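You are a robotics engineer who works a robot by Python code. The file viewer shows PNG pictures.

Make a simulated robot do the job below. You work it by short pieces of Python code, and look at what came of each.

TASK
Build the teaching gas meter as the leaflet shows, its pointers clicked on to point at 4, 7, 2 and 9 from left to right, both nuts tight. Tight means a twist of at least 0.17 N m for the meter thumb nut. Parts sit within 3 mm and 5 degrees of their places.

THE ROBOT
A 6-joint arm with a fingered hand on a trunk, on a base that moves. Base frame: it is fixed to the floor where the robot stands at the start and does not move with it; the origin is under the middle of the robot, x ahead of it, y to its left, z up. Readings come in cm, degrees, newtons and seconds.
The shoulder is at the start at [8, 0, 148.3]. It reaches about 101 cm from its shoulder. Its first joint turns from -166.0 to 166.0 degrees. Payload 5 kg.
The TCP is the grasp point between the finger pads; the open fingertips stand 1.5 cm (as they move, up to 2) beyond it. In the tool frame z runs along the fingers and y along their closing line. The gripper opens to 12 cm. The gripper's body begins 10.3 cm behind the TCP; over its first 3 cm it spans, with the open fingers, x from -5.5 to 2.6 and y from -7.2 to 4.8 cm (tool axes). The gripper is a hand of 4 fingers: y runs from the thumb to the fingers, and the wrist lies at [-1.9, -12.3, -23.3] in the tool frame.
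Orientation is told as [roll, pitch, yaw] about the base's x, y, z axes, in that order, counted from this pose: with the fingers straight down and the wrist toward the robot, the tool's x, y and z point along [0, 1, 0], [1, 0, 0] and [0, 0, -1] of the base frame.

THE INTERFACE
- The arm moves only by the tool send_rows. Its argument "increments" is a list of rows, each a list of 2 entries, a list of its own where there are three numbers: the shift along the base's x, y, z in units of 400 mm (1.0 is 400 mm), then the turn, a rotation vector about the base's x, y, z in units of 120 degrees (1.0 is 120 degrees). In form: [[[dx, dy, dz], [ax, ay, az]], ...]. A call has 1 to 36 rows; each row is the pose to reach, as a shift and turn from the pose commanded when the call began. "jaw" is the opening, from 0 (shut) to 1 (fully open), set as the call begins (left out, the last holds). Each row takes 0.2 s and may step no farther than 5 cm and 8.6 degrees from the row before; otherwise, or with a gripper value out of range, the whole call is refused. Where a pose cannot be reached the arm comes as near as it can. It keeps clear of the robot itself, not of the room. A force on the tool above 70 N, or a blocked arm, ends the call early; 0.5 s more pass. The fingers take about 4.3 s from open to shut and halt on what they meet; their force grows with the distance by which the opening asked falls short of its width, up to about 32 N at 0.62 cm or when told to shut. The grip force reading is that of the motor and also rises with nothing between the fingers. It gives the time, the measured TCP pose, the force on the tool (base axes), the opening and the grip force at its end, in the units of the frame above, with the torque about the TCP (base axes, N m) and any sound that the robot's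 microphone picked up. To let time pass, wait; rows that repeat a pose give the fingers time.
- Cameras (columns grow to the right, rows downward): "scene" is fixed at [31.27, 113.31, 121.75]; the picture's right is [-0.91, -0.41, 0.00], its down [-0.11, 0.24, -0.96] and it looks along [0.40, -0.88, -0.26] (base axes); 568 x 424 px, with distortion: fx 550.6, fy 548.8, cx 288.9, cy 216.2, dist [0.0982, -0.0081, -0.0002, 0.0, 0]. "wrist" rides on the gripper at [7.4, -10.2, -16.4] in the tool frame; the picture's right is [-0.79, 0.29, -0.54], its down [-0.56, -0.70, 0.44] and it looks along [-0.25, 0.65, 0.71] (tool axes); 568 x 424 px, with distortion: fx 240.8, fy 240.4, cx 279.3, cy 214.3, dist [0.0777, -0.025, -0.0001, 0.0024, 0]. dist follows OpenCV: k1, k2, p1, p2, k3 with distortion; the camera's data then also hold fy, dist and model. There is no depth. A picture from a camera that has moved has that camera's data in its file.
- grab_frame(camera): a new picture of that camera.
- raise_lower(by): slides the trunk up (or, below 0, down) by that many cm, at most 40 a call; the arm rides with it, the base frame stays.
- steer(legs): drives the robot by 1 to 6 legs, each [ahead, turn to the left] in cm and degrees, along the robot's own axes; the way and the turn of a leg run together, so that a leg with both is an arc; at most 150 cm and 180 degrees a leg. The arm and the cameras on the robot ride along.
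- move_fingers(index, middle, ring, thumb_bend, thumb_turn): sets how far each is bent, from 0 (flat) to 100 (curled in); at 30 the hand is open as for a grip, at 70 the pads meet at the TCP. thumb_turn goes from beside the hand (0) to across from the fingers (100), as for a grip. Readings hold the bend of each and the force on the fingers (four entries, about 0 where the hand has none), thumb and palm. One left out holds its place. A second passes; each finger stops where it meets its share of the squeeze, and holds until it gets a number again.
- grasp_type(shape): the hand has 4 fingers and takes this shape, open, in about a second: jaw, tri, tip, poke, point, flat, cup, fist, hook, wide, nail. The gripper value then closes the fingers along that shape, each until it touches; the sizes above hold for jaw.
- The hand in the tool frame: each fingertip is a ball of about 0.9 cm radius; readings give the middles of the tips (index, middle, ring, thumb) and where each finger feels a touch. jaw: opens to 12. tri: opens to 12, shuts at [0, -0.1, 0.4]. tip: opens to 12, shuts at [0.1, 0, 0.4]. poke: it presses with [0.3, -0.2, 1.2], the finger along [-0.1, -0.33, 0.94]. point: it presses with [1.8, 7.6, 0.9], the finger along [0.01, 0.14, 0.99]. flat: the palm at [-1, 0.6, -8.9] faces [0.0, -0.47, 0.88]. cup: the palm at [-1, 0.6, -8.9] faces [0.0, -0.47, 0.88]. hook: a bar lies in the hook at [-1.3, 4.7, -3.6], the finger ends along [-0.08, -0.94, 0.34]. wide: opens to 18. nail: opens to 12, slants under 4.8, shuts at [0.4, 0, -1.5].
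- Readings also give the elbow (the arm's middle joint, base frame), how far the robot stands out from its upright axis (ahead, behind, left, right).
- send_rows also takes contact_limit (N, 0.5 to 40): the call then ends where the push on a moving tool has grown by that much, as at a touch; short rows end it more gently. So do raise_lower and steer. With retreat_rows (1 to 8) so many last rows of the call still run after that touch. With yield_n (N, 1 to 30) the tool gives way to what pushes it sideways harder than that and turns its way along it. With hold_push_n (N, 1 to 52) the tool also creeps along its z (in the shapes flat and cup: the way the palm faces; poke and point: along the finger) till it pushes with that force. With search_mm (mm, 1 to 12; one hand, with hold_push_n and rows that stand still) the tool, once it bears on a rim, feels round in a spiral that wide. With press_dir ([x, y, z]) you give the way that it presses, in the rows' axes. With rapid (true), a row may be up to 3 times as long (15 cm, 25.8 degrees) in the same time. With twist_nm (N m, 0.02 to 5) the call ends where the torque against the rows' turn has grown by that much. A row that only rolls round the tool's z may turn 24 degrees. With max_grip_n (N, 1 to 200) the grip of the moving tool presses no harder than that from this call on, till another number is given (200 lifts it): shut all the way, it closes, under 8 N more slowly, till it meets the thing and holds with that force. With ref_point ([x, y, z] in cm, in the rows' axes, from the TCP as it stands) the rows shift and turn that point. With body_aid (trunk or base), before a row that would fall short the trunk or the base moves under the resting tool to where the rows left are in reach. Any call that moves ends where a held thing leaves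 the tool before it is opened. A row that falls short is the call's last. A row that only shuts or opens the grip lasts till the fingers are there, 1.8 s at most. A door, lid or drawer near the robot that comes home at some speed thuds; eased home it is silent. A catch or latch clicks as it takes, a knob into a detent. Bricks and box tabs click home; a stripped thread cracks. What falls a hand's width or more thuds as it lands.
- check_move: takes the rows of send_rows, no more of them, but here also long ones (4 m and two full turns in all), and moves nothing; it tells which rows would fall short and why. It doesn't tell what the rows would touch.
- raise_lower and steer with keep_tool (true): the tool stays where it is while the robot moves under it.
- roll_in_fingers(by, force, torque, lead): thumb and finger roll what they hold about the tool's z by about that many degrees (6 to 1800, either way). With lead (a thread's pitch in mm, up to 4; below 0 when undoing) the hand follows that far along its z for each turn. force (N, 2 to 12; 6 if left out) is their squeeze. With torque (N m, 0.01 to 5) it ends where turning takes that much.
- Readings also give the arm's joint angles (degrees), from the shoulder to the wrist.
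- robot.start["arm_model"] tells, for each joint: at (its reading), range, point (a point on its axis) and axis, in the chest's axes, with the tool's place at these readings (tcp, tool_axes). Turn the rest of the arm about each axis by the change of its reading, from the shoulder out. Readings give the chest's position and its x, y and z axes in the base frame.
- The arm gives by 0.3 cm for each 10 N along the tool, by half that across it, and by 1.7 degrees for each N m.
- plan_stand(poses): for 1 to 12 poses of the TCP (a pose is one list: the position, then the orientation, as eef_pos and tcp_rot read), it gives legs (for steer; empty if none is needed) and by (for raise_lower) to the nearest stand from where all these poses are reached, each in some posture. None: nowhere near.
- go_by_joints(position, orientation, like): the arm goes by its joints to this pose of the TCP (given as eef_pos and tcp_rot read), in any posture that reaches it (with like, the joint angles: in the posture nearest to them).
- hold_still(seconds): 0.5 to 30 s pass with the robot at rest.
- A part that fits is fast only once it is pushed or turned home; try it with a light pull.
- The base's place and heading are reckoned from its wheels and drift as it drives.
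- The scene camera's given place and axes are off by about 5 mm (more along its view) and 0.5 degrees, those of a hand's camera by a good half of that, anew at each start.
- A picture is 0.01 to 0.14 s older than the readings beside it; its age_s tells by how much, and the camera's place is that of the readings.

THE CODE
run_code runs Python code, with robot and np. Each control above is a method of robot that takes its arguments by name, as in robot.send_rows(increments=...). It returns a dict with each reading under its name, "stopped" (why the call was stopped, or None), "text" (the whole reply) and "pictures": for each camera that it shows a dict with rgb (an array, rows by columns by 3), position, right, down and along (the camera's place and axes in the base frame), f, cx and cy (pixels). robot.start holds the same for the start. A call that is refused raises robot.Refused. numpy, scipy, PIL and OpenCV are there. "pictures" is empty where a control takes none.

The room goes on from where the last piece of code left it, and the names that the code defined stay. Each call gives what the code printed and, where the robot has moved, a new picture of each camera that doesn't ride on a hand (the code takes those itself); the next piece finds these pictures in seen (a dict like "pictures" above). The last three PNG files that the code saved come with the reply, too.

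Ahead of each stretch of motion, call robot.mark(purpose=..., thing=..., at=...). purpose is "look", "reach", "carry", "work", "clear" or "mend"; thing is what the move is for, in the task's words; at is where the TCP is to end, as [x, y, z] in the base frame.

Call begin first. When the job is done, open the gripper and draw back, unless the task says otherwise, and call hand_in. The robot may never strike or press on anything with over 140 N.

Request:
begin()

```text
The code runs in /workdir/runs/start0.
t: 0.0
eef_pos: [48.47, -40.92, 106.26]
tcp_rot: [0.0, 0.0, -0.1]
contact_force: [1.3, -0.4, 1.0]
ft_torque: [0.03, -0.01, -0.03]
width: 11.95
grasp_force: 0.1
shape: jaw
bend: [30.0, 30.0, 30.0, 30.0, 97.0]
finger forces: [0.0, 0.0, 0.1, 0.1, 0.1, 0.0]
fingertips: [[0.83, 6.8, 0.33], [-1.42, 6.89, 0.53], [-3.57, 6.83, 0.02], [0.03, -6.92, 0.22]]
joint angles: [56.7, 25.9, 0.0, 99.0, 30.8, -100.7, -44.3]
elbow: [19.79, -17.66, 113.5]
trunk travel left (down, up): [-76.3, 7.7]
robot x, y, heading: [0.16, 0.26, 0.1]
stands out: [57.6, 29.6, 33.8, 48.4]
chest position: [-0.04, -0.02, 148.39]
chest axes: [[1.0, 0.0, -0.0001], [0.0, 1.0, 0.0001], [0.0001, -0.0001, 1.0]]
at 0 s; pictures: scene
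```

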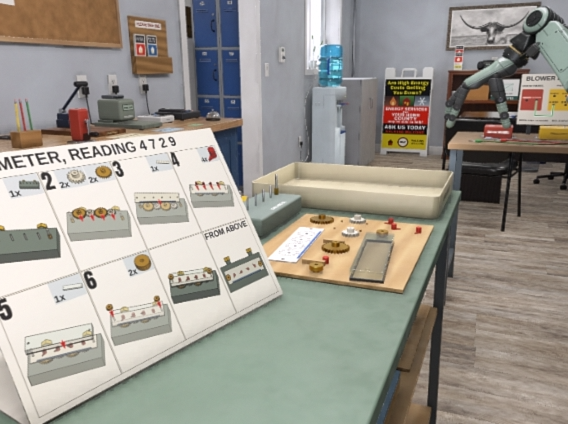

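```python
from PIL import Image
import cv2, json
print(robot.start.keys())
for k,v in robot.start.items():
    if k not in('pictures','text'): print(k,v)
print({k:(v if k!='rgb' else v.shape) for k,v in robot.start['pictures']['scene'].items()})
r=robot.grab_frame(camera='wrist')
print(r['text'])
p=r['pictures']['wrist']
print({k:(v if k!='rgb' else v.shape) for k,v in p.items()})
Image.fromarray(p['rgb']).resize((1136,848),Image.LANCZOS).save('w0.png')
s=robot.start['pictures']['scene']['rgb']
Image.fromarray(s[120:424,0:300]).resize((1200,1216),Image.LANCZOS).save('s0a.png')
Image.fromarray(s[150:310,230:470]).resize((1440,960),Image.LANCZOS).save('s0b.png')
```

```text
dict_keys(['stopped', 'text', 't', 'eef_pos', 'tcp_rot', 'contact_force', 'ft_torque', 'width', 'grasp_force', 'shape', 'bend', 'finger forces', 'fingertips', 'joint angles', 'elbow', 'trunk travel left (down, up)', 'robot x, y, heading', 'stands out', 'chest position', 'chest axes', 'pictures', 'arm_model'])
stopped None
t 0.0
eef_pos [48.47, -40.92, 106.26]
tcp_rot [0.0, 0.0, -0.1]
contact_force [1.3, -0.4, 1.0]
ft_torque [0.03, -0.01, -0.03]
width 11.95
grasp_force 0.1
shape jaw
bend [30.0, 30.0, 30.0, 30.0, 97.0]
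finger forces [0.0, 0.0, 0.1, 0.1, 0.1, 0.0]
fingertips [[0.83, 6.8, 0.33], [-1.42, 6.89, 0.53], [-3.57, 6.83, 0.02], [0.03, -6.92, 0.22]]
joint angles [56.7, 25.9, 0.0, 99.0, 30.8, -100.7, -44.3]
elbow [19.79, -17.66, 113.5]
trunk travel left (down, up) [-76.3, 7.7]
robot x, y, heading [0.16, 0.26, 0.1]
stands out [57.6, 29.6, 33.8, 48.4]
chest position [-0.04, -0.02, 148.39]
chest axes [[1.0, 0.0, -0.0001], [0.0, 1.0, 0.0001], [0.0001, -0.0001, 1.0]]
arm_model {'at': [56.73, 25.86, 0.0, 99.02, 30.8, -100.72, -44.28], 'range': [[-164.0, 164.0], [-66.0, 124.0], [0.0, 0.0], [2.0, 147.0], [-164.0, 164.0], [-115.0, 115.0], [-172.0, 172.0]], 'point': [[7.99, 0.02, 10.51], [7.99, 0.02, 0.01], [10.91, -4.43, -10.98], [19.64, -17.75, -34.93], [25.75, -27.06, -31.89], [36.15, -42.91, -18.67], [40.36, -42.91, -24.26]], 'axis': [[0.0001, -0.0001, -1.0], [-0.8361, -0.5485, 0.0], [0.0, 0.0, 0.0], [-0.8361, -0.5485, 0.0], [0.4499, -0.6858, 0.572], [-0.5576, -0.7161, -0.4199], [0.6017, -0.0002, -0.7987]], 'slides': [False, False, False, False, False, False, False], 'tcp': [48.44, -40.97, -41.97], 'tool_axes': [[0.0, 1.0, -0.0002], [1.0, 0.0, -0.0001], [-0.0001, -0.0002, -1.0]]}
{'position': array([ 31.27, 113.31, 121.75]), 'right': array([-0.9122, -0.4098,  0.    ]), 'down': array([-0.1079,  0.2403, -0.9647]), 'along': array([ 0.3953, -0.88  , -0.2634]), 'f': 550.6, 'cx': 288.9, 'cy': 216.2, 'fy': 548.8, 'dist': array([ 0.0982, -0.0081, -0.0002,  0.    ,  0.    ]), 'model': 'radial', 'age_s': 0.017, 'rgb': (424, 568, 3)}
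taken
{'position': array([ 38.34, -33.69, 122.76]), 'right': array([ 0.2878, -0.7895,  0.5422]), 'down': array([-0.7009, -0.5594, -0.4425]), 'along': array([ 0.6527, -0.2527, -0.7142]), 'f': 240.8, 'cx': 279.3, 'cy': 214.3, 'fy': 240.4, 'dist': array([ 0.0777, -0.025 , -0.0001,  0.0024,  0.    ]), 'model': 'radial', 'age_s': 0.025, 'rgb': (424, 568, 3)}
at 0 s; pictures: w0.png, s0a.png, s0b.png
```

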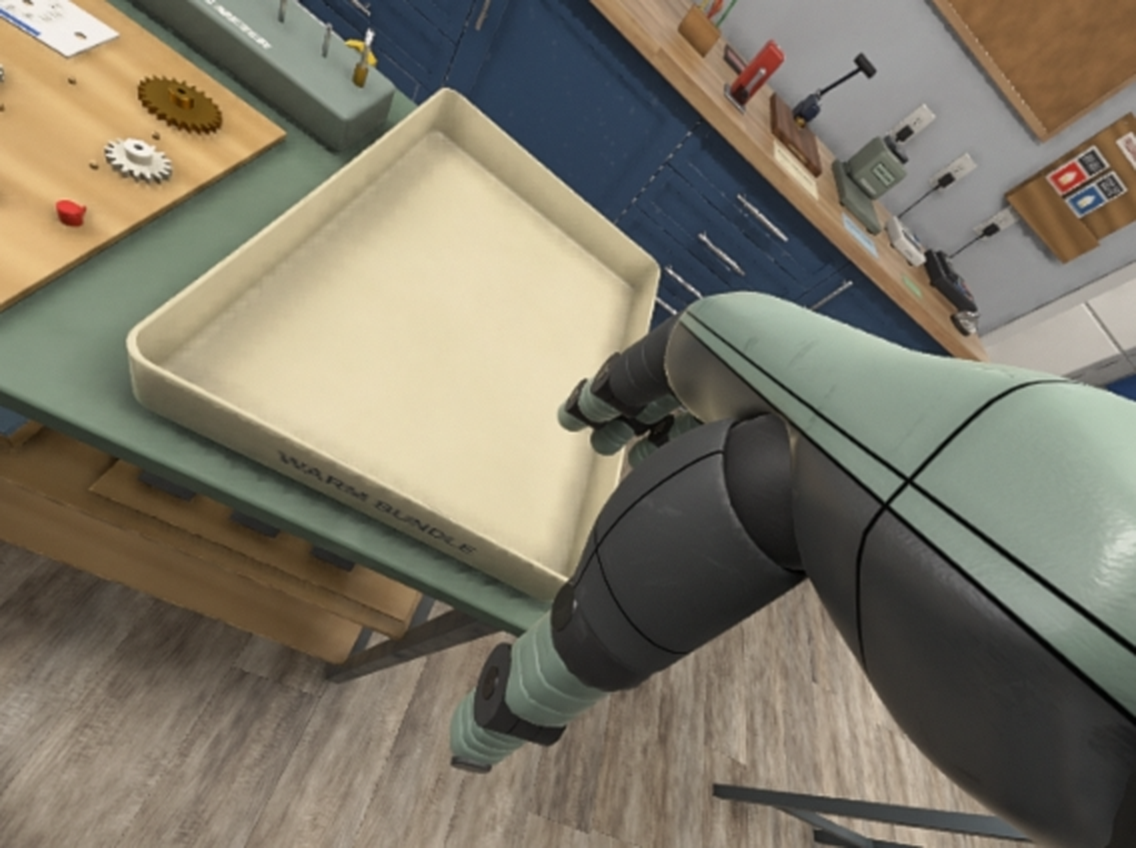

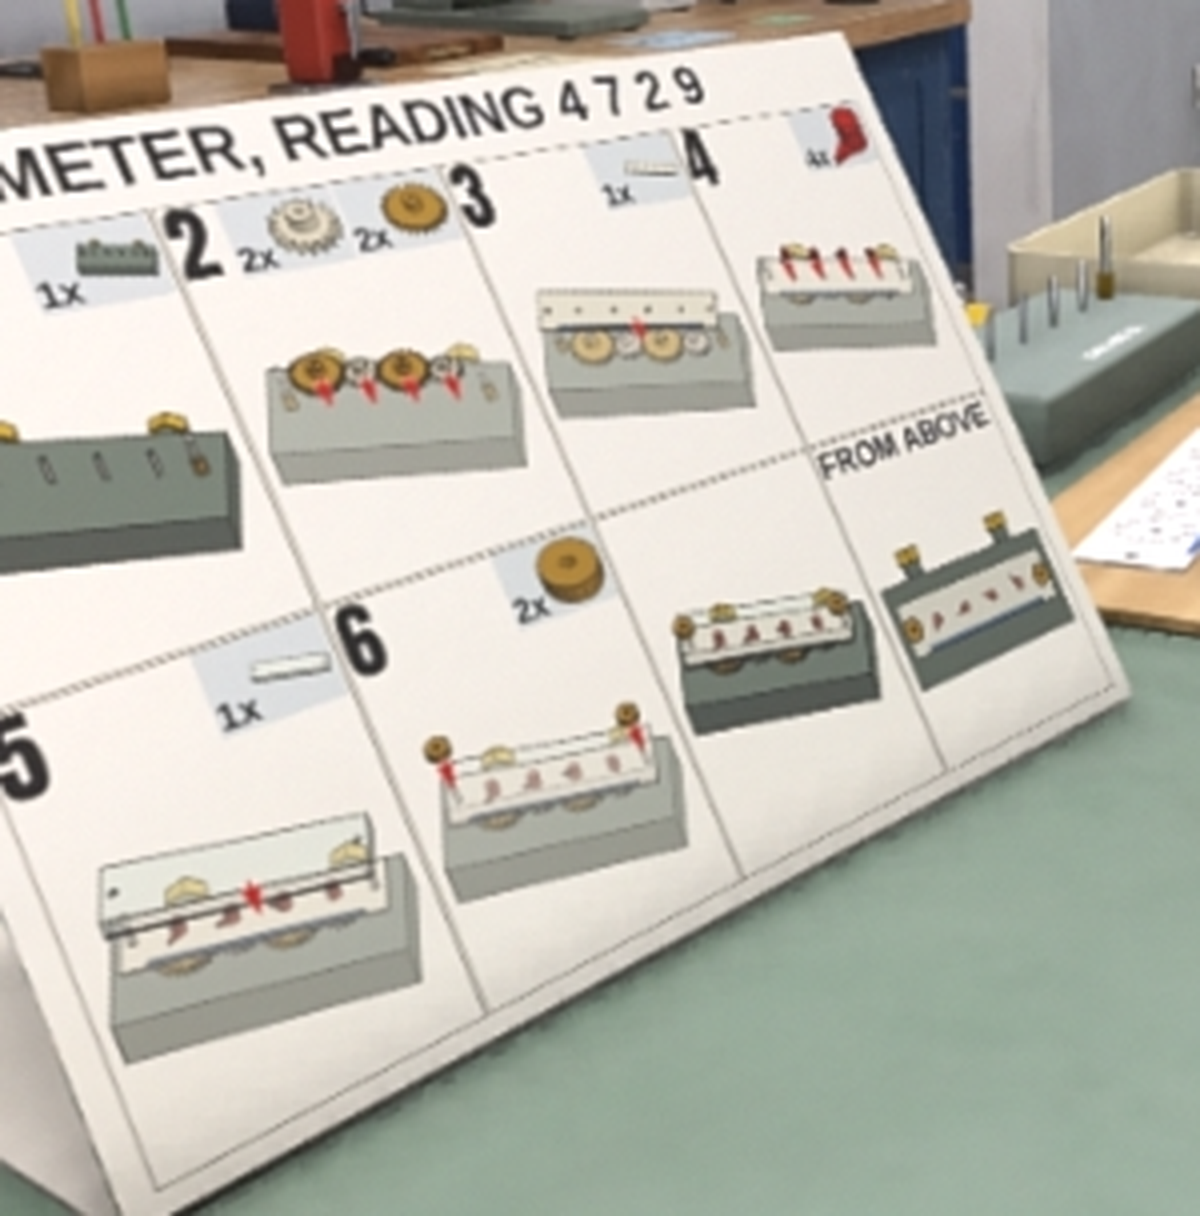

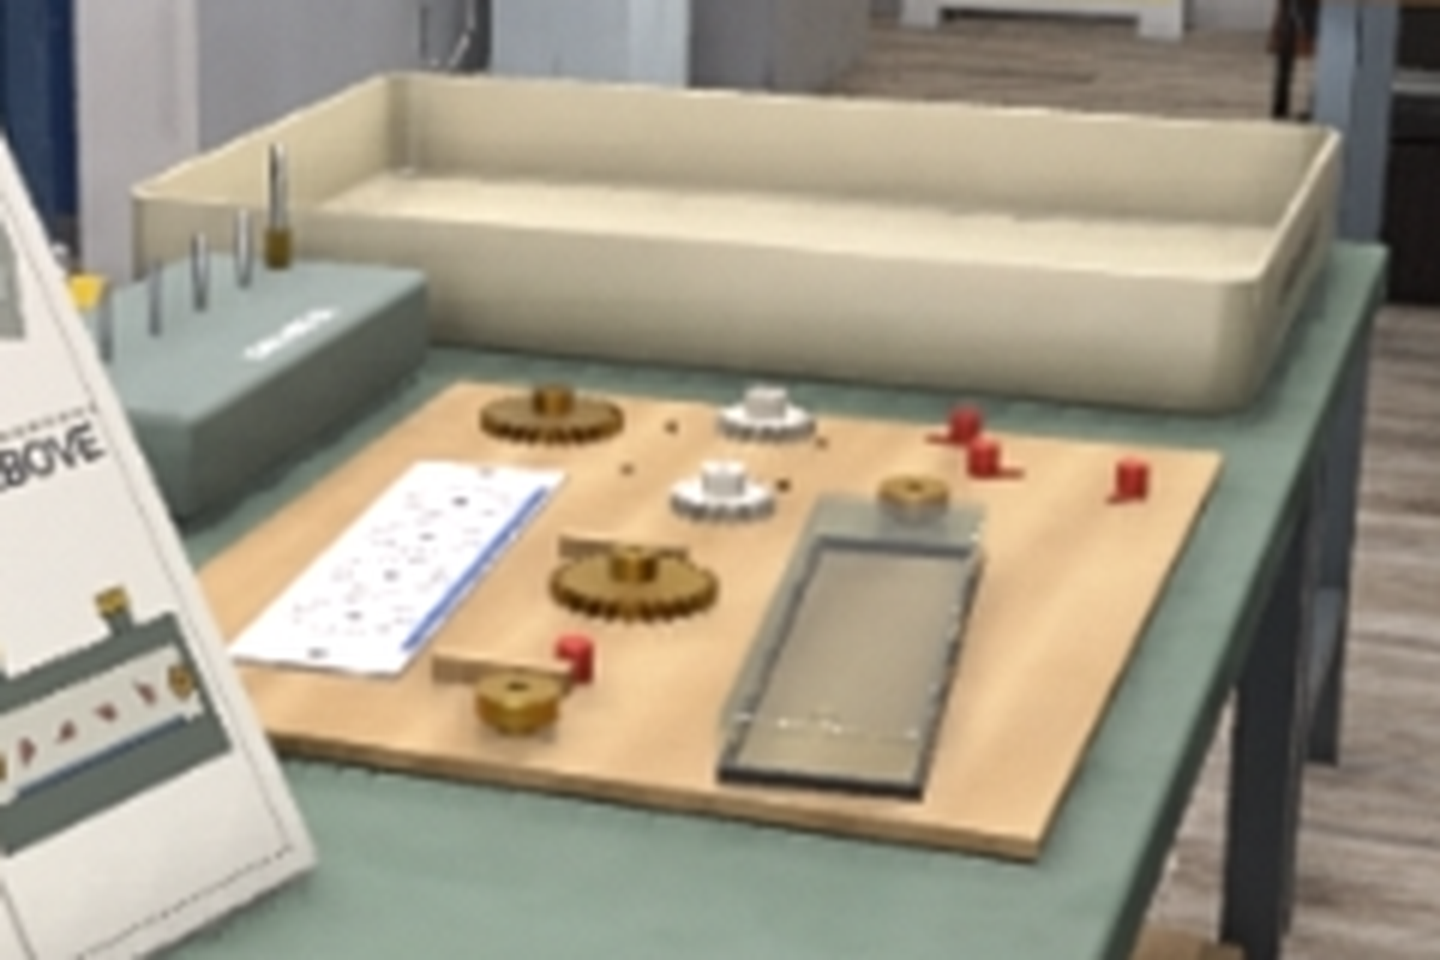

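```python
from scipy.spatial.transform import Rotation as Rot
from scipy.optimize import least_squares
from PIL import ImageDraw
np.set_printoptions(precision=3,suppress=True,linewidth=160)
def K_(p): return np.array([[p['f'],0,p['cx']],[0,p['fy'],p['cy']],[0,0,1.]])
def Rc_(p):
    M=np.array([p['right'],p['down'],p['along']],float); u,s,vt=np.linalg.svd(M); return u@vt
def proj(p,X):
    X=np.atleast_2d(np.array(X,float)); Xc=(X-p['position'])@Rc_(p).T
    x=Xc[:,0]/Xc[:,2]; y=Xc[:,1]/Xc[:,2]; r2=x*x+y*y; k1,k2,p1,p2,k3=p['dist']
    g=1+k1*r2+k2*r2*r2+k3*r2**3
    xd=x*g+2*p1*x*y+p2*(r2+2*x*x); yd=y*g+p1*(r2+2*y*y)+2*p2*x*y
    return np.c_[xd*p['f']+p['cx'],yd*p['fy']+p['cy']]
def ray(p,uv):
    uv=np.atleast_2d(np.array(uv,float))
    n=cv2.undistortPointsIter(uv.reshape(-1,1,2),K_(p),np.array(p['dist'],float),None,None,(cv2.TERM_CRITERIA_COUNT|cv2.TERM_CRITERIA_EPS,60,1e-9)).reshape(-1,2)
    d=np.c_[n,np.ones(len(n))]@Rc_(p); return d/np.linalg.norm(d,axis=1)[:,None]
def onz(p,uv,z):
    d=ray(p,uv); t=(z-p['position'][2])/d[:,2]; return p['position']+d*t[:,None]
def tri(obs):
    A=np.zeros((3,3));b=np.zeros(3)
    for p,uv in obs:
        d=ray(p,uv)[0]; M=np.eye(3)-np.outer(d,d); A+=M; b+=M@p['position']
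    X=np.linalg.solve(A,b)
    return X,[np.round(proj(p,X)[0]-uv,1) for p,uv in obs]
S0=robot.start['pictures']['scene']; W0=p
def sb(x,y): return np.array([230+(x+.5)/6-.5,150+(y+.5)/6-.5])
def w2(x,y): return np.array([(x+.5)/2-.5,(y+.5)/2-.5])
for n,a,b in [('board corner',(458,382),(286,133)),('brass hub',(553,390),(183,91)),('white hub',(767,392),(142,151)),('pointer',(965,410),(68,207)),('post top',(277,146),(371,31)),('body corner',(425,270),(347,121)),('arbor4',(243,210),(329,24)),('plate corner',(568,472),(69,57))]:
    print(n,*tri([(S0,sb(*a)),(W0,w2(*b))]))
```

```text
board corner [81.834 -9.147 86.613] [array([-0.7, -1. ]), array([-0.8,  1.4])]
brass hub [75.811 -4.117 88.248] [array([-1.1, -1.4]), array([-1.2,  2.2])]
white hub [68.025 -7.181 88.186] [array([-1., -1.]), array([-1.2,  1.9])]
pointer [60.576 -8.541 87.929] [array([-1.2, -0.9]), array([-1.7,  2.1])]
post top [ 90.615 -10.47   95.593] [array([-0.3, -0.7]), array([-0.5,  1.1])]
body corner [ 84.816 -12.869  90.198] [array([-0.3, -0.5]), array([-0.4,  0.7])]
arbor4 [90.405 -6.797 93.495] [array([-0.2, -0.5]), array([-0.3,  0.7])]
plate corner [72.735  2.202 86.883] [array([-0.9, -1.1]), array([-1. ,  1.8])]
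at 0 s; pictures: none, as the robot has not moved
```

```python
for n,a,z in [('board c1',(458,382),86.4),('board c2',(1222,455),86.4),('board c3',(1036,845),86.4),('brassA',(553,390),88),('brassB',(634,551),88),('whiteA',(767,392),88),('whiteB',(723,466),88),('p1',(965,410),87.7),('p2',(983,443),87.7),('p3',(1131,464),87.7),('p4',(575,641),87.7),('nut1',(913,485),87.8),('nut2',(518,688),87.8),
 ('plate1',(568,472),86.7),('plate2',(415,462),86.7),('plate3',(230,657),86.7),('plate4',(402,672),86.7),('cov1',(720,777),86.4),('cov2',(921,797),86.4),('cov3',(985,505),88),('cov4',(820,495),88),('body1',(425,270),90.1),('body2',(185,420),90.1),('arb4',(246,287),90.1),('arb3',(201,309),90.1),('arb2',(155,334),90.1),('arb1',(107,358),90.1),('leaf corner',(317,868),85.8),('tray',(1245,410),85.8),('traytop',(1260,275),91.5)]:
    print(n,onz(S0,sb(*a),z)[0])
print('leaf', onz(S0,[(45,423),(150,360),(383,410),(460,191)],85.8))
```

```text
board c1 [81.608 -9.069 86.4  ]
board c2 [ 50.991 -10.969  86.4  ]
board c3 [48.723 29.545 86.4  ]
brassA [75.467 -3.928 88.   ]
brassB [65.671 14.218 88.   ]
whiteA [67.742 -7.065 88.   ]
whiteB [66.105  3.444 88.   ]
p1 [60.325 -8.684 87.7  ]
p2 [58.572 -4.403 87.7  ]
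p3 [53.032 -3.861 87.7  ]
p4 [64.599 22.634 87.7  ]
nut1 [59.426  2.313 87.8  ]
nut2 [64.572 27.5   87.8  ]
plate1 [72.456  2.338 86.7  ]
plate2 [78.179  3.456 86.7  ]
plate3 [74.897 25.811 86.7  ]
plate4 [69.44  24.866 86.7  ]
cov1 [58.011 28.401 86.4  ]
cov2 [52.421 27.489 86.4  ]
cov3 [56.373  4.302 88.   ]
cov4 [61.894  5.494 88.   ]
body1 [ 84.693 -12.778  90.1  ]
body2 [83.186 12.572 90.1  ]
arb4 [90.25  -6.833 90.1  ]
arb3 [90.208 -2.604 90.1  ]
arb2 [89.979  1.849 90.1  ]
arb1 [89.905  5.938 90.1  ]
leaf corner [66.355 37.784 85.8  ]
tray [ 51.669 -20.11   85.8  ]
traytop [ 51.451 -19.903  91.5  ]
leaf [[ 74.905  77.381  85.8  ]
 [ 72.936  63.165  85.8  ]
 [ 43.511  61.398  85.8  ]
 [ 50.822 -53.229  85.8  ]]
at 0 s; pictures: none, as the robot has not moved
```

```python
AM=robot.start['arm_model']
R0=np.array([[0,1,0],[1,0,0],[0,0,-1.]]).T
def Rtool(rpy): return Rot.from_euler('xyz',rpy,degrees=True).as_matrix()@R0
def rpy_of(R): return Rot.from_matrix(R@R0.T).as_euler('xyz',degrees=True)
qa=np.array(AM['at']); Pj=np.array(AM['point']); Aj=np.array(AM['axis']); RG=np.array(AM['range'])
JI=[0,1,3,4,5,6]
def fk(q):
    R=np.eye(3); t=np.zeros(3); pts=[]
    for i in JI:
        pts.append(R@Pj[i]+t)
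        Ri=Rot.from_rotvec(Aj[i]/np.linalg.norm(Aj[i])*np.radians(q[i]-qa[i])).as_matrix()
        t=t+R@(Pj[i]-Ri@Pj[i]); R=R@Ri
    return R@np.array(AM['tcp'])+t, R@np.array(AM['tool_axes']).T, np.array(pts)
def ik(pos,rpy,chest,q0):
    Rt=Rtool(rpy); pt=np.array(pos)-chest
    def f(x):
        q=np.zeros(7); q[JI]=x; p_,R_,_=fk(q)
        return np.r_[p_-pt,30*Rot.from_matrix(R_@Rt.T).as_rotvec()]
    s=least_squares(f,np.clip(np.array(q0)[JI],RG[JI,0]+.1,RG[JI,1]-.1),bounds=(RG[JI,0],RG[JI,1]),max_nfev=40)
    q=np.zeros(7); q[JI]=s.x
    return q,np.linalg.norm(s.fun)
def yawrange(pos,chest):
    q0=qa.copy()
    for a in np.linspace(0,1,5)[1:]:
        q0,e=ik((1-a)*(np.array(AM['tcp'])+chest)+a*np.array(pos),[0,0,0],chest,q0)
    if e>.2: return None
    out=[]
    for sg in(-1,1):
        q=q0.copy(); y=0
        while abs(y)<180:
            q,e=ik(pos,[0,0,y+10*sg],chest,q)
            if e>.2: break
            y+=10*sg
        out.append(y)
    return out,np.round(q0)
for ch in ([0,0,128],[10,0,138],[10,0,128],[12,0,133]):
    print(ch)
    for pos in([90,0,93],[90,10,100],[53,-4,87],[53,-4,97],[60,-8,87],[65,25,87]):
        print('  ',pos,yawrange(pos,np.array(ch,float)))
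print(robot.plan_stand(poses=[[90,0,92,0,0,45],[90,0,92,0,0,-45],[53,-4,87,0,0,0],[65,27,87,0,0,0]])['text'])
```

```text
[0, 0, 128]
   [90, 0, 93] ([-50, 30], array([  2.,  57.,   0.,  51.,   1., -72.,  -2.]))
   [90, 10, 100] ([-50, 40], array([ -7.,  62.,   0.,  53.,  -4., -78.,   6.]))
   [53, -4, 87] ([-60, 50], array([  10.,    5.,    0.,  133.,    6., -101.,   -7.]))
   [53, -4, 97] None
   [60, -8, 87] ([-70, 60], array([ 14.,  14.,   0., 120.,   9., -98., -10.]))
   [65, 25, 87] ([-60, 120], array([-27.,  25.,   0., 102., -16., -93.,  21.]))
[10, 0, 138]
   [90, 0, 93] ([-90, 70], array([  2.,  36.,   0.,  77.,   1., -75.,  -2.]))
   [90, 10, 100] ([-90, 80], array([ -8.,  40.,   0.,  81.,  -5., -84.,   7.]))
   [53, -4, 87] ([-80, 60], array([ 15., -17.,   0., 135.,   9., -82., -13.]))
   [53, -4, 97] ([0, 30], array([  15.,   -8.,    0.,  147.,    9., -103.,  -10.]))
   [60, -8, 87] ([-90, 70], array([ 19.,  -6.,   0., 125.,  11., -84., -16.]))
   [65, 25, 87] ([-60, 120], array([-34.,   8.,   0., 109., -19., -85.,  30.]))
[10, 0, 128]
   [90, 0, 93] ([-100, 80], array([  2.,  41.,   0.,  84.,   1., -88.,  -2.]))
   [90, 10, 100] ([-90, 90], array([ -8.,  47.,   0.,  85.,  -5., -96.,   6.]))
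   [53, -4, 87] ([0, 30], array([  15.,   -8.,    0.,  147.,    9., -103.,  -10.]))
   [53, -4, 97] None
   [60, -8, 87] ([-60, 40], array([  19.,    3.,    0.,  135.,   11., -102.,  -13.]))
   [65, 25, 87] ([-40, 100], array([ -34.,   15.,    0.,  118.,  -20., -101.,   24.]))
[12, 0, 133]
   [90, 0, 93] ([-110, 90], array([  2.,  35.,   0.,  86.,   1., -84.,  -2.]))
   [90, 10, 100] ([-100, 100], array([ -8.,  41.,   0.,  89.,  -5., -93.,   6.]))
   [53, -4, 87] ([-60, 50], array([ 16., -17.,   0., 144.,  10., -91., -13.]))
   [53, -4, 97] None
   [60, -8, 87] ([-70, 50], array([ 20.,  -5.,   0., 133.,  12., -93., -15.]))
   [65, 25, 87] ([-40, 110], array([-35.,   9.,   0., 117., -20., -94.,  28.]))
legs: [[0.0, -33.7], [27.04, 0.0], [0.0, 18.7]]
by: -10.0
at 0 s; pictures: scene
```

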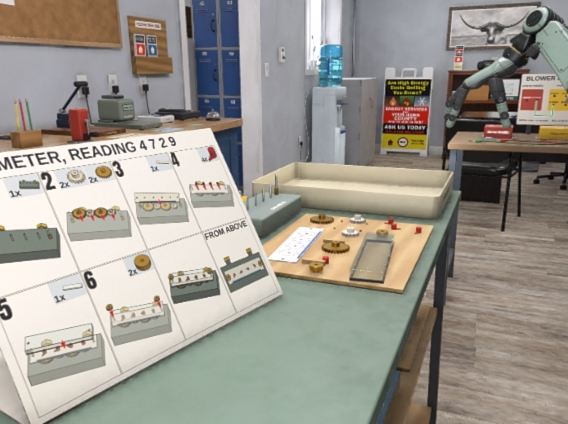

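```python
for ch in ([10,0,141],):
    for pos in([90,0,93],[90,-11,93],[90,10,100],[53,-4,87],[53,-4,95],[60,-8,87],[65,25,87]):
        print('  ',pos,yawrange(pos,np.array(ch,float)))
PIC={}
LAST={'r':robot.start}
def show(r,keys=('t','eef_pos','tcp_rot','contact_force','ft_torque','width','grasp_force','finger forces','fingertips')):
    LAST['r']=r
    print('stopped:',r['stopped'],'|',' '.join(f"{k}={r.get(k)}" for k in keys))
    known={'t','eef_pos','tcp_rot','contact_force','ft_torque','width','grasp_force','shape','bend','finger forces','fingertips','joint angles','elbow','trunk travel left (down, up)','robot x, y, heading','stands out','chest position','chest axes'}
    for l in r['text'].split('\n'):
        if l.split(':')[0] not in known: print('   >',l)
def snap(name,save=True,sc=2):
    p=robot.grab_frame(camera='wrist')['pictures']['wrist']
    p['rd']={k:v for k,v in LAST['r'].items() if k not in('pictures','text')}
    PIC[name]=p
    if save: Image.fromarray(p['rgb']).resize((568*sc,424*sc),Image.LANCZOS).save(name+'.png')
    return p
W0['rd']={k:v for k,v in robot.start.items() if k not in('pictures','text')}; PIC['w0']=W0
robot.mark(purpose='reach',thing='parts of the gas meter',at=[58.5,-40.9,106.3])
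r=robot.steer(legs=[[10,0]]); show(r); print(r['text'])
snap('w1')
```

```text
[90, 0, 93] ([-90, 70], array([  2.,  34.,   0.,  73.,   1., -71.,  -2.]))
   [90, -11, 93] ([-90, 50], array([ 12.,  37.,   0.,  69.,   8., -70., -13.]))
   [90, 10, 100] ([-80, 80], array([ -8.,  38.,   0.,  79.,  -5., -80.,   7.]))
   [53, -4, 87] ([-80, 70], array([ 15., -19.,   0., 131.,   9., -76., -14.]))
   [53, -4, 95] ([-60, 50], array([ 15., -14.,   0., 141.,   9., -92., -12.]))
   [60, -8, 87] ([-90, 70], array([ 19.,  -7.,   0., 121.,  11., -78., -17.]))
   [65, 25, 87] ([-70, 140], array([-34.,   7.,   0., 105., -20., -81.,  31.]))
stopped: None | t=1.3 eef_pos=[58.1, -41.13, 106.35] tcp_rot=[0.0, -0.1, -0.2] contact_force=[0.6, 0.5, 0.9] ft_torque=[0.0, -0.09, -0.01] width=11.99 grasp_force=0.0 finger forces=[0.0, 0.0, 0.1, 0.0, 0.0, 0.0] fingertips=[[0.83, 6.8, 0.33], [-1.42, 6.89, 0.53], [-3.57, 6.83, 0.02], [0.03, -6.93, 0.2]]
t: 1.3
eef_pos: [58.1, -41.13, 106.35]
tcp_rot: [0.0, -0.1, -0.2]
contact_force: [0.6, 0.5, 0.9]
ft_torque: [0.0, -0.09, -0.01]
width: 11.99
grasp_force: 0.0
shape: jaw
bend: [30.0, 30.0, 30.0, 30.0, 97.0]
finger forces: [0.0, 0.0, 0.1, 0.0, 0.0, 0.0]
fingertips: [[0.83, 6.8, 0.33], [-1.42, 6.89, 0.53], [-3.57, 6.83, 0.02], [0.03, -6.93, 0.2]]
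joint angles: [56.7, 25.9, 0.0, 99.0, 30.8, -100.7, -44.3]
elbow: [29.48, -17.76, 113.41]
trunk travel left (down, up): [-76.3, 7.7]
robot x, y, heading: [10.02, 0.34, -0.3]
stands out: [57.4, 29.6, 33.8, 48.4]
chest position: [9.8, 0.07, 148.31]
chest axes: [[1.0, -0.001, 0.0022], [0.001, 1.0, 0.0001], [-0.0022, -0.0001, 1.0]]
at 1 s; pictures: scene, w1.png
```

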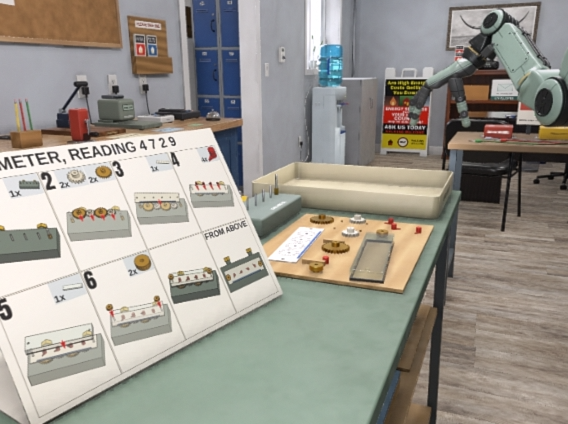

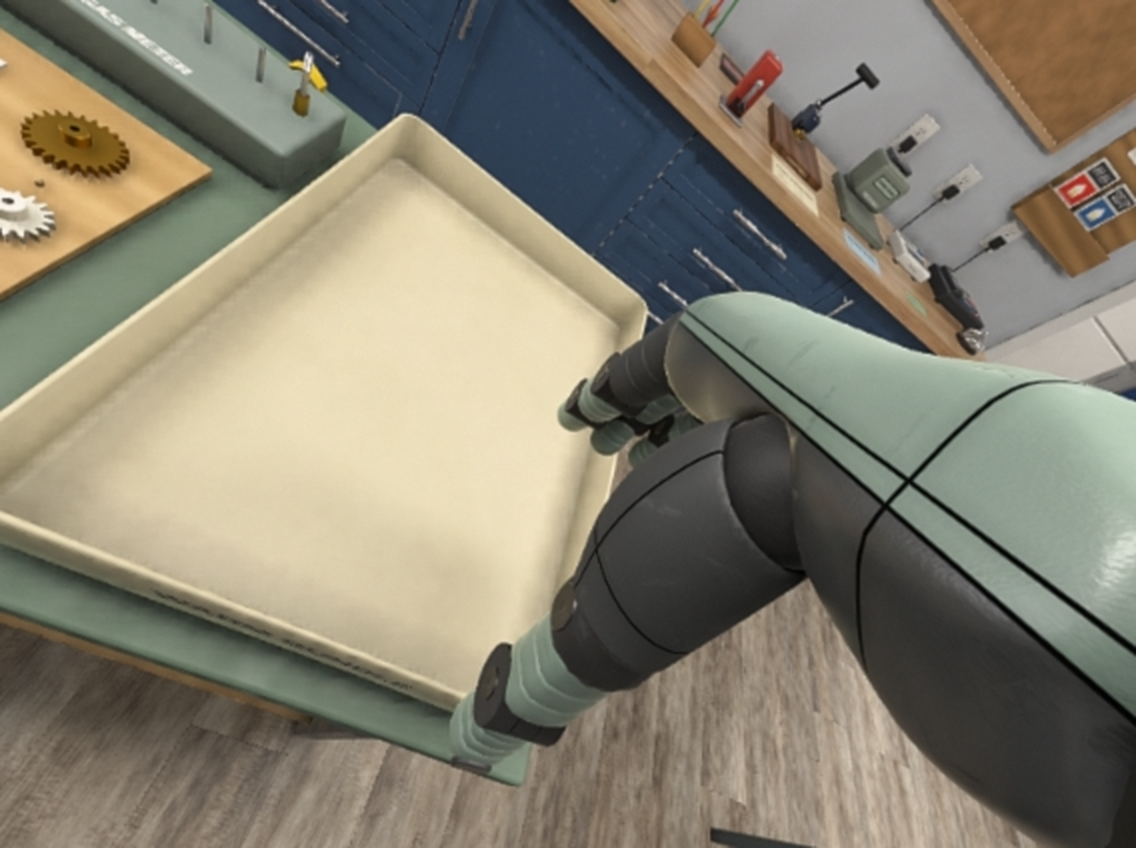

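```python
CMD={}
def sync(r=None):
    r=r or LAST['r']; CMD['p']=np.array(r['eef_pos'],float); CMD['R']=Rtool(r['tcp_rot'])
def mkrows(way,step=4.0,astep=7.0,ease=True):
    # way: list of (pos,rpy or None); smooth path through them from the commanded pose
    Ps=[CMD['p']];Vs=[np.zeros(3)]
    for pos,rpy in way:
        Ps.append(np.array(pos,float))
        Vs.append(Vs[-1] if rpy is None else np.degrees(Rot.from_matrix(Rtool(rpy)@CMD['R'].T).as_rotvec()))
    Ps=np.array(Ps);Vs=np.array(Vs)
    c=np.maximum(np.linalg.norm(np.diff(Ps,axis=0),axis=1)/step,np.linalg.norm(np.diff(Vs,axis=0),axis=1)/astep)+1e-9
    s=np.r_[0,np.cumsum(c)]; L=s[-1]
    if ease and L>1.0:
        n=int(np.ceil(L+1)); w=np.ones(n); w[0]=w[-1]=.5
    else:
        n=max(1,int(np.ceil(L))); w=np.ones(n)
    u=np.cumsum(w)/w.sum()*L
    rows=[[[float((np.interp(t,s,Ps[:,k])-CMD['p'][k])/40) for k in range(3)],[float(np.interp(t,s,Vs[:,k])/120) for k in range(3)]] for t in u]
    return rows,Ps[-1],Rot.from_rotvec(np.radians(Vs[-1])).as_matrix()@CMD['R']
def path(way,step=4.0,astep=7.0,ease=True,extra=0,quiet=False,**kw):
    rows,P,R=mkrows(way,step,astep,ease)
    rows+= [rows[-1]]*extra
    r=robot.send_rows(increments=rows,**kw)
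    LAST['r']=r
    if r['stopped'] is None and not any(k in kw for k in('hold_push_n','yield_n')): CMD['p']=P;CMD['R']=R
    else: sync(r)
    if not quiet: show(r)
    return r
def go(pos,rpy=None,**kw): return path([(pos,rpy)],**kw)
def rel(d,rpy=None,**kw): return path([(CMD['p']+np.array(d,float),rpy)],**kw)
robot.mark(purpose='reach',thing='brass gear',at=[65.7,14.2,88])
r=robot.raise_lower(by=-7); show(r); sync(r); print(r['chest position'])
r=go([60,-16,99],[0,0,0]); print(r['joint angles'],r['chest position'])
snap('w2');
```

```text
stopped: None | t=2.7 eef_pos=[58.47, -40.98, 99.39] tcp_rot=[0.0, 0.0, -0.1] contact_force=[0.6, 0.9, -0.3] ft_torque=[-0.01, 0.02, 0.03] width=11.99 grasp_force=0.1 finger forces=[0.0, 0.0, 0.1, 0.0, 0.1, 0.1] fingertips=[[0.83, 6.8, 0.33], [-1.42, 6.89, 0.53], [-3.57, 6.83, 0.02], [0.03, -6.93, 0.2]]
[9.97, -0.02, 141.3]
stopped: None | t=4.8 eef_pos=[59.9, -16.05, 98.98] tcp_rot=[-0.1, 0.0, -0.2] contact_force=[0.5, 0.5, 0.3] ft_torque=[0.01, 0.03, 0.0] width=11.99 grasp_force=0.1 finger forces=[0.1, 0.0, 0.0, 0.0, 0.1, 0.0] fingertips=[[0.83, 6.8, 0.33], [-1.42, 6.89, 0.53], [-3.57, 6.83, 0.02], [0.03, -6.93, 0.2]]
   > joints allow a turn about the tool's z of: [80.0, -40.0]
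[31.0, 5.6, 0.0, 129.1, 18.3, -101.2, -22.0] [9.98, -0.03, 141.3]
at 5 s; pictures: scene, w2.png
```

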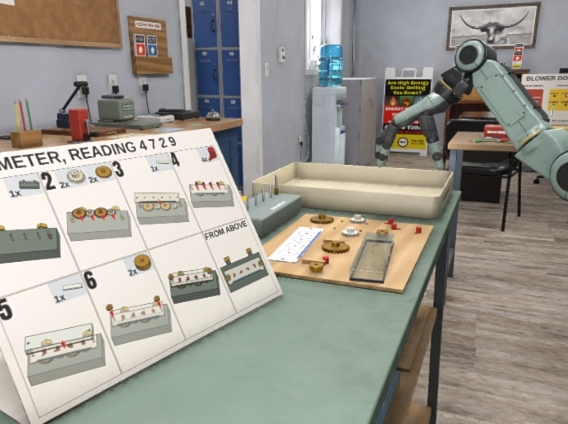

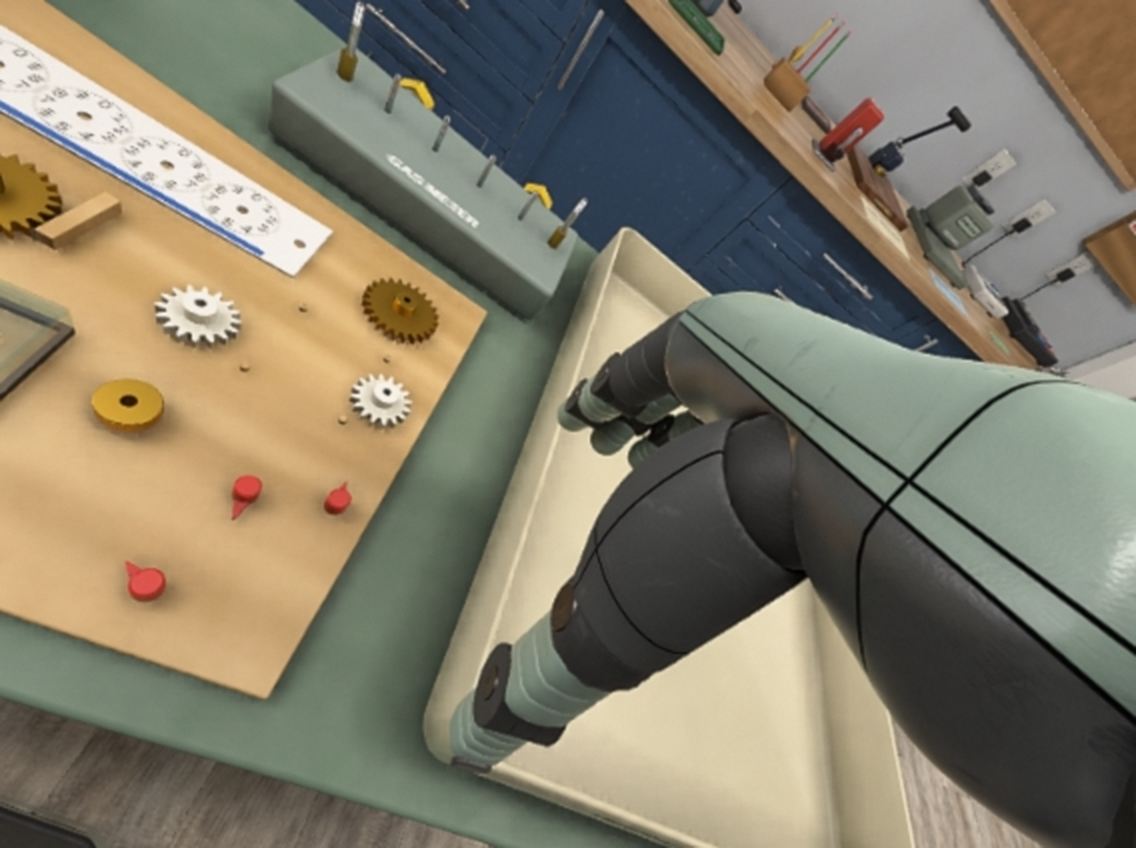

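```python
def crop(p,box,name,sc=6,marks=None,grid=True):
    x0,y0,x1,y1=[int(round(v)) for v in box]
    im=Image.fromarray(p['rgb']).crop((x0,y0,x1,y1)).resize(((x1-x0)*sc,(y1-y0)*sc),Image.BICUBIC)
    d=ImageDraw.Draw(im)
    if grid:
        for x in range((x0+9)//10*10,x1,10): d.line([((x-x0+.5)*sc,0),((x-x0+.5)*sc,6)],fill=(0,255,255)); d.text(((x-x0+.5)*sc+2,6),str(x),fill=(0,255,255))
        for y in range((y0+9)//10*10,y1,10): d.line([(0,(y-y0+.5)*sc),(6,(y-y0+.5)*sc)],fill=(0,255,255)); d.text((8,(y-y0+.5)*sc-5),str(y),fill=(0,255,255))
    if marks is not None:
        for u,v in marks:
            a,b=(u-x0+.5)*sc-.5,(v-y0+.5)*sc-.5; d.ellipse([a-1,b-1,a+1,b+1],fill=(0,255,0))
    if name: im.save(name+'.png')
    return im
r=go([63,1,98],[0,0,0])
snap('w3');
crop(PIC['w2'],(0,0,300,230),'c1',5);
```

```text
stopped: None | t=6.4 eef_pos=[62.96, 1.11, 97.98] tcp_rot=[-0.2, 0.1, -0.1] contact_force=[-0.3, 0.8, 0.6] ft_torque=[-0.02, -0.01, 0.0] width=11.99 grasp_force=0.0 finger forces=[0.1, 0.1, 0.1, 0.1, 0.1, 0.0] fingertips=[[0.83, 6.8, 0.33], [-1.42, 6.89, 0.53], [-3.57, 6.83, 0.02], [0.03, -6.93, 0.2]]
   > joints allow a turn about the tool's z of: [60.0, -60.0]
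at 6 s; pictures: scene, w3.png, c1.png
```

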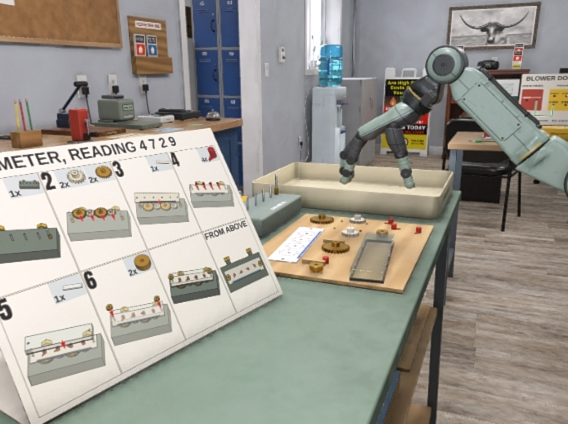

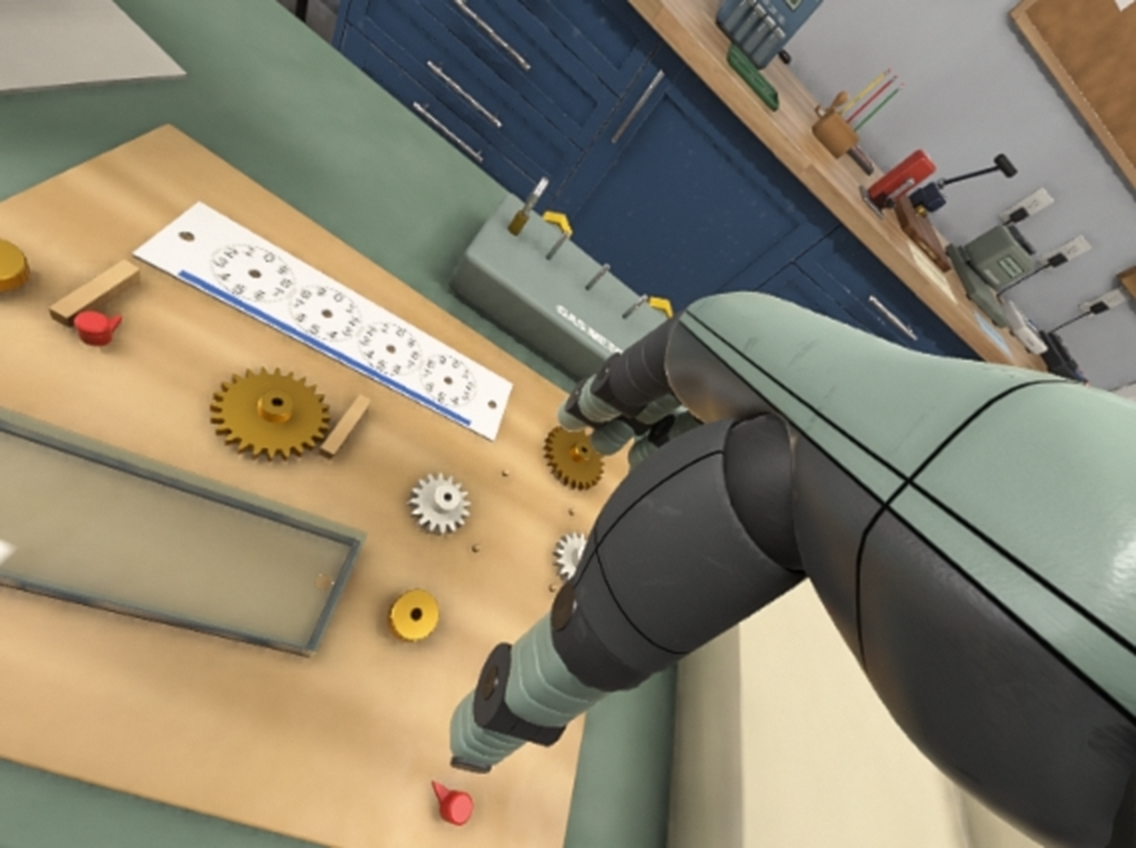

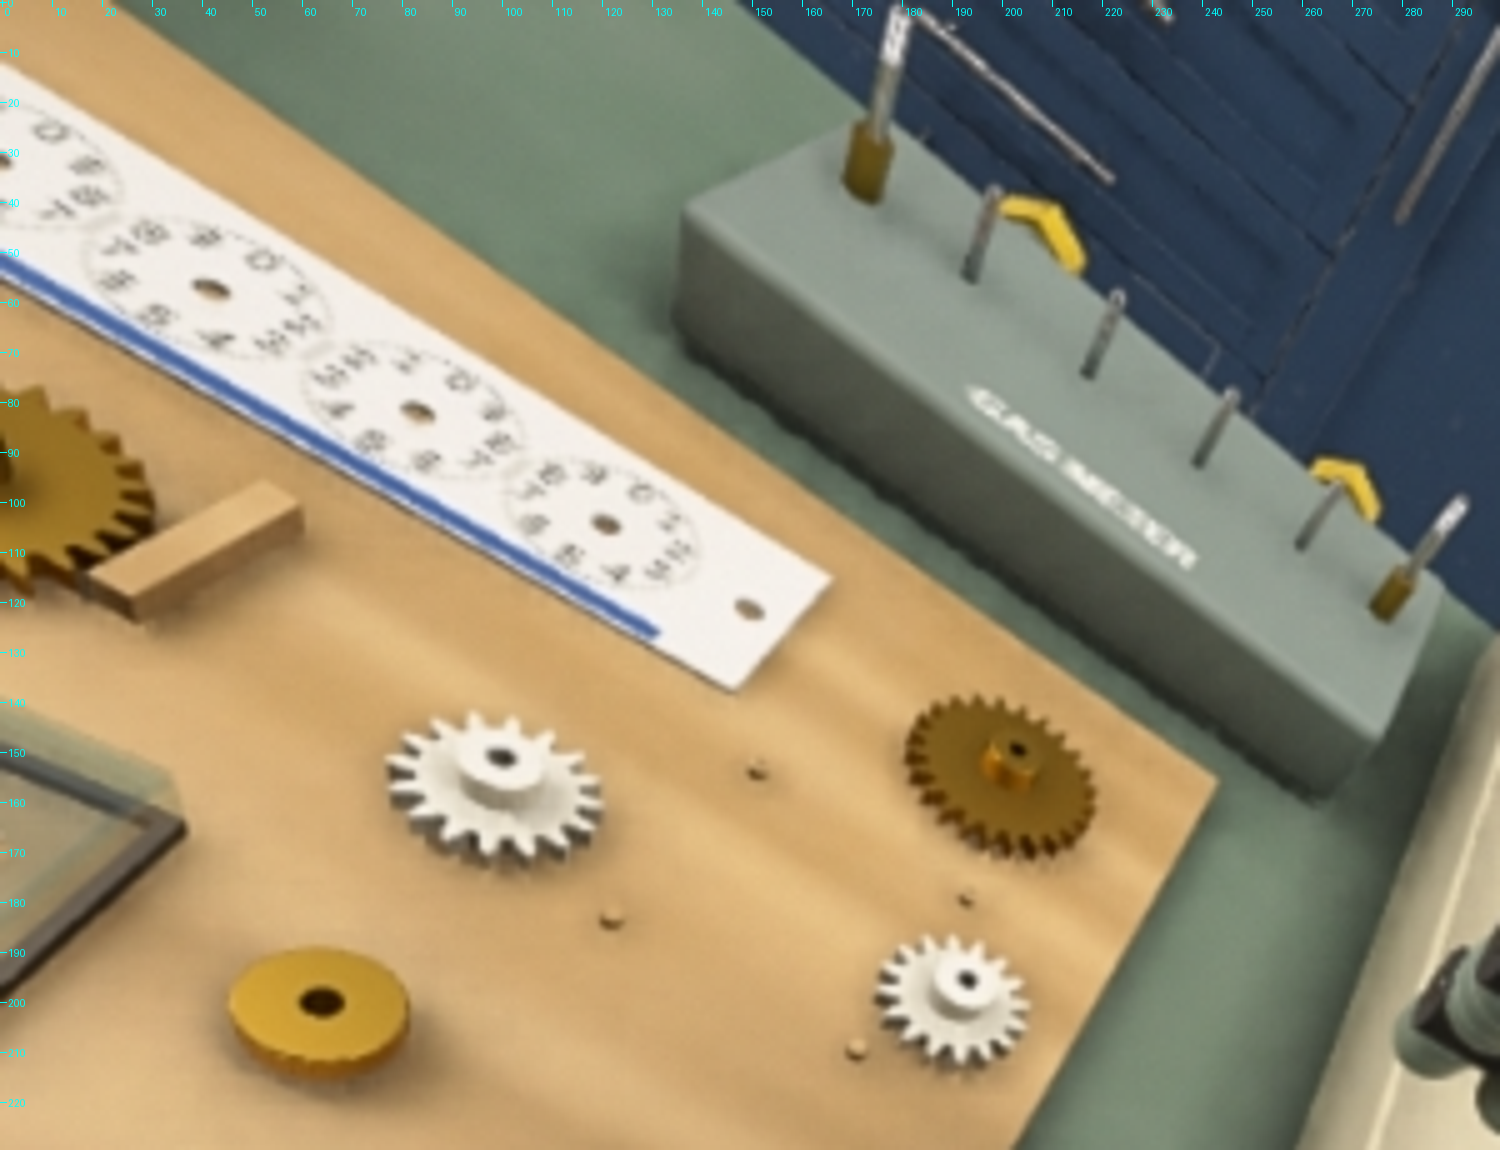

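```python
def blob(p,uv,rad=4,ch=None,dark=True):
    im=p['rgb'].astype(float); g=im.mean(2) if ch is None else im[...,ch]
    u,v=uv
    for _ in range(6):
        x0,x1,y0,y1=max(0,int(u-rad-2)),min(568,int(u+rad+4)),max(0,int(v-rad-2)),min(424,int(v+rad+4))
        yy,xx=np.mgrid[y0:y1,x0:x1]; a=g[y0:y1,x0:x1]*(1 if dark else -1); d=np.hypot(xx-u,yy-v)
        bg=np.median(a[(d>rad-1)&(d<rad+.7)]); mn=a[d<=rad].min()
        w=np.clip((bg-a)/(bg-mn+1e-6)-.3,0,.4)*(d<=rad)
        u,v=(w*xx).sum()/w.sum(),(w*yy).sum()/w.sum()
    return np.array([u,v])
OBS={}
def ob(pic,name,uv,rad=None,ch=None,sig=None):
    q=blob(PIC[pic],uv,rad,ch) if rad else np.array(uv,float)
    OBS[(pic,name)]=(q,sig or (.15 if rad else .5)); return q
for n,uv,rad in [('h2',(41.7,57),6),('h3',(83,82),5),('h4',(120.7,104),5),('h5',(149.5,121),5)]: ob('w2',n,uv,rad,2)
for n,uv,rad in [('wB',(100,151),4.5),('wA',(193,195.5),3.5),('bA',(203,149.3),3),('n1',(64,200),7)]: ob('w2',n,uv,rad)
for n,uv,rad in [('h0',(186,236),6),('h1',(254,273),5),('h2',(327,313),5),('h3',(390,348),4),('h4',(448,380),4),('h5',(492,404),4)]: ob('w3',n,w2(*uv),rad,2)
for n,uv,rad in [('wB',(447,496),3.5),('bB',(276,402),4.5),('bA',(584,450),2.5),('n1',(415,613),6)]: ob('w3',n,w2(*uv),rad)
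ob('w1','bA',w2(76,128),3.5); ob('w1','wA',w2(10,201),4)
for n in sorted({k[1] for k in OBS}):
    o=[(PIC[k[0]],v[0]) for k,v in OBS.items() if k[1]==n]
    if len(o)>1: print(n,*tri(o))
crop(PIC['w3'],(0,90,270,340),'c1',5); crop(PIC['w3'],(215,80,345,190),'c2',9); crop(PIC['w2'],(30,180,220,360),'c3',6);
for k in('w0','w1','w2','w3'):
    p=PIC[k]; R=Rtool(p['rd']['tcp_rot']); print(R.T@(p['position']-p['rd']['eef_pos']),(Rc_(p)@R).ravel())
```

```text
bA [76.913 -3.583 87.883] [array([ 0.3, -0.2]), array([-0.3,  0.4]), array([ 0.1, -0.2])]
h2 [74.696 16.498 86.72 ] [array([ 0.4, -0.3]), array([-0.3,  0.3])]
h3 [75.33  12.183 86.652] [array([ 0.3, -0.3]), array([-0.3,  0.3])]
h4 [75.995  7.868 86.539] [array([ 0.3, -0.3]), array([-0.3,  0.3])]
h5 [76.555  4.229 86.485] [array([ 0.3, -0.4]), array([-0.3,  0.4])]
n1 [60.724  2.349 87.508] [array([ 0.8, -0.6]), array([-0.5,  0.7])]
wA [69.012 -6.499 87.836] [array([-0.,  0.]), array([ 0., -0.])]
wB [67.254  3.996 87.91 ] [array([ 0.6, -0.5]), array([-0.4,  0.5])]
[  7.212 -10.143 -16.5  ] [-0.789  0.289 -0.542 -0.561 -0.7    0.443 -0.252  0.653  0.714]
[  7.235 -10.096 -16.638] [-0.79   0.289 -0.542 -0.56  -0.7    0.443 -0.251  0.653  0.714]
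[  7.296 -10.046 -16.463] [-0.789  0.289 -0.542 -0.561 -0.699  0.443 -0.251  0.654  0.714]
[  7.215 -10.061 -16.508] [-0.79   0.288 -0.541 -0.559 -0.699  0.445 -0.25   0.654  0.713]
at 6 s; pictures: c1.png, c2.png, c3.png
```

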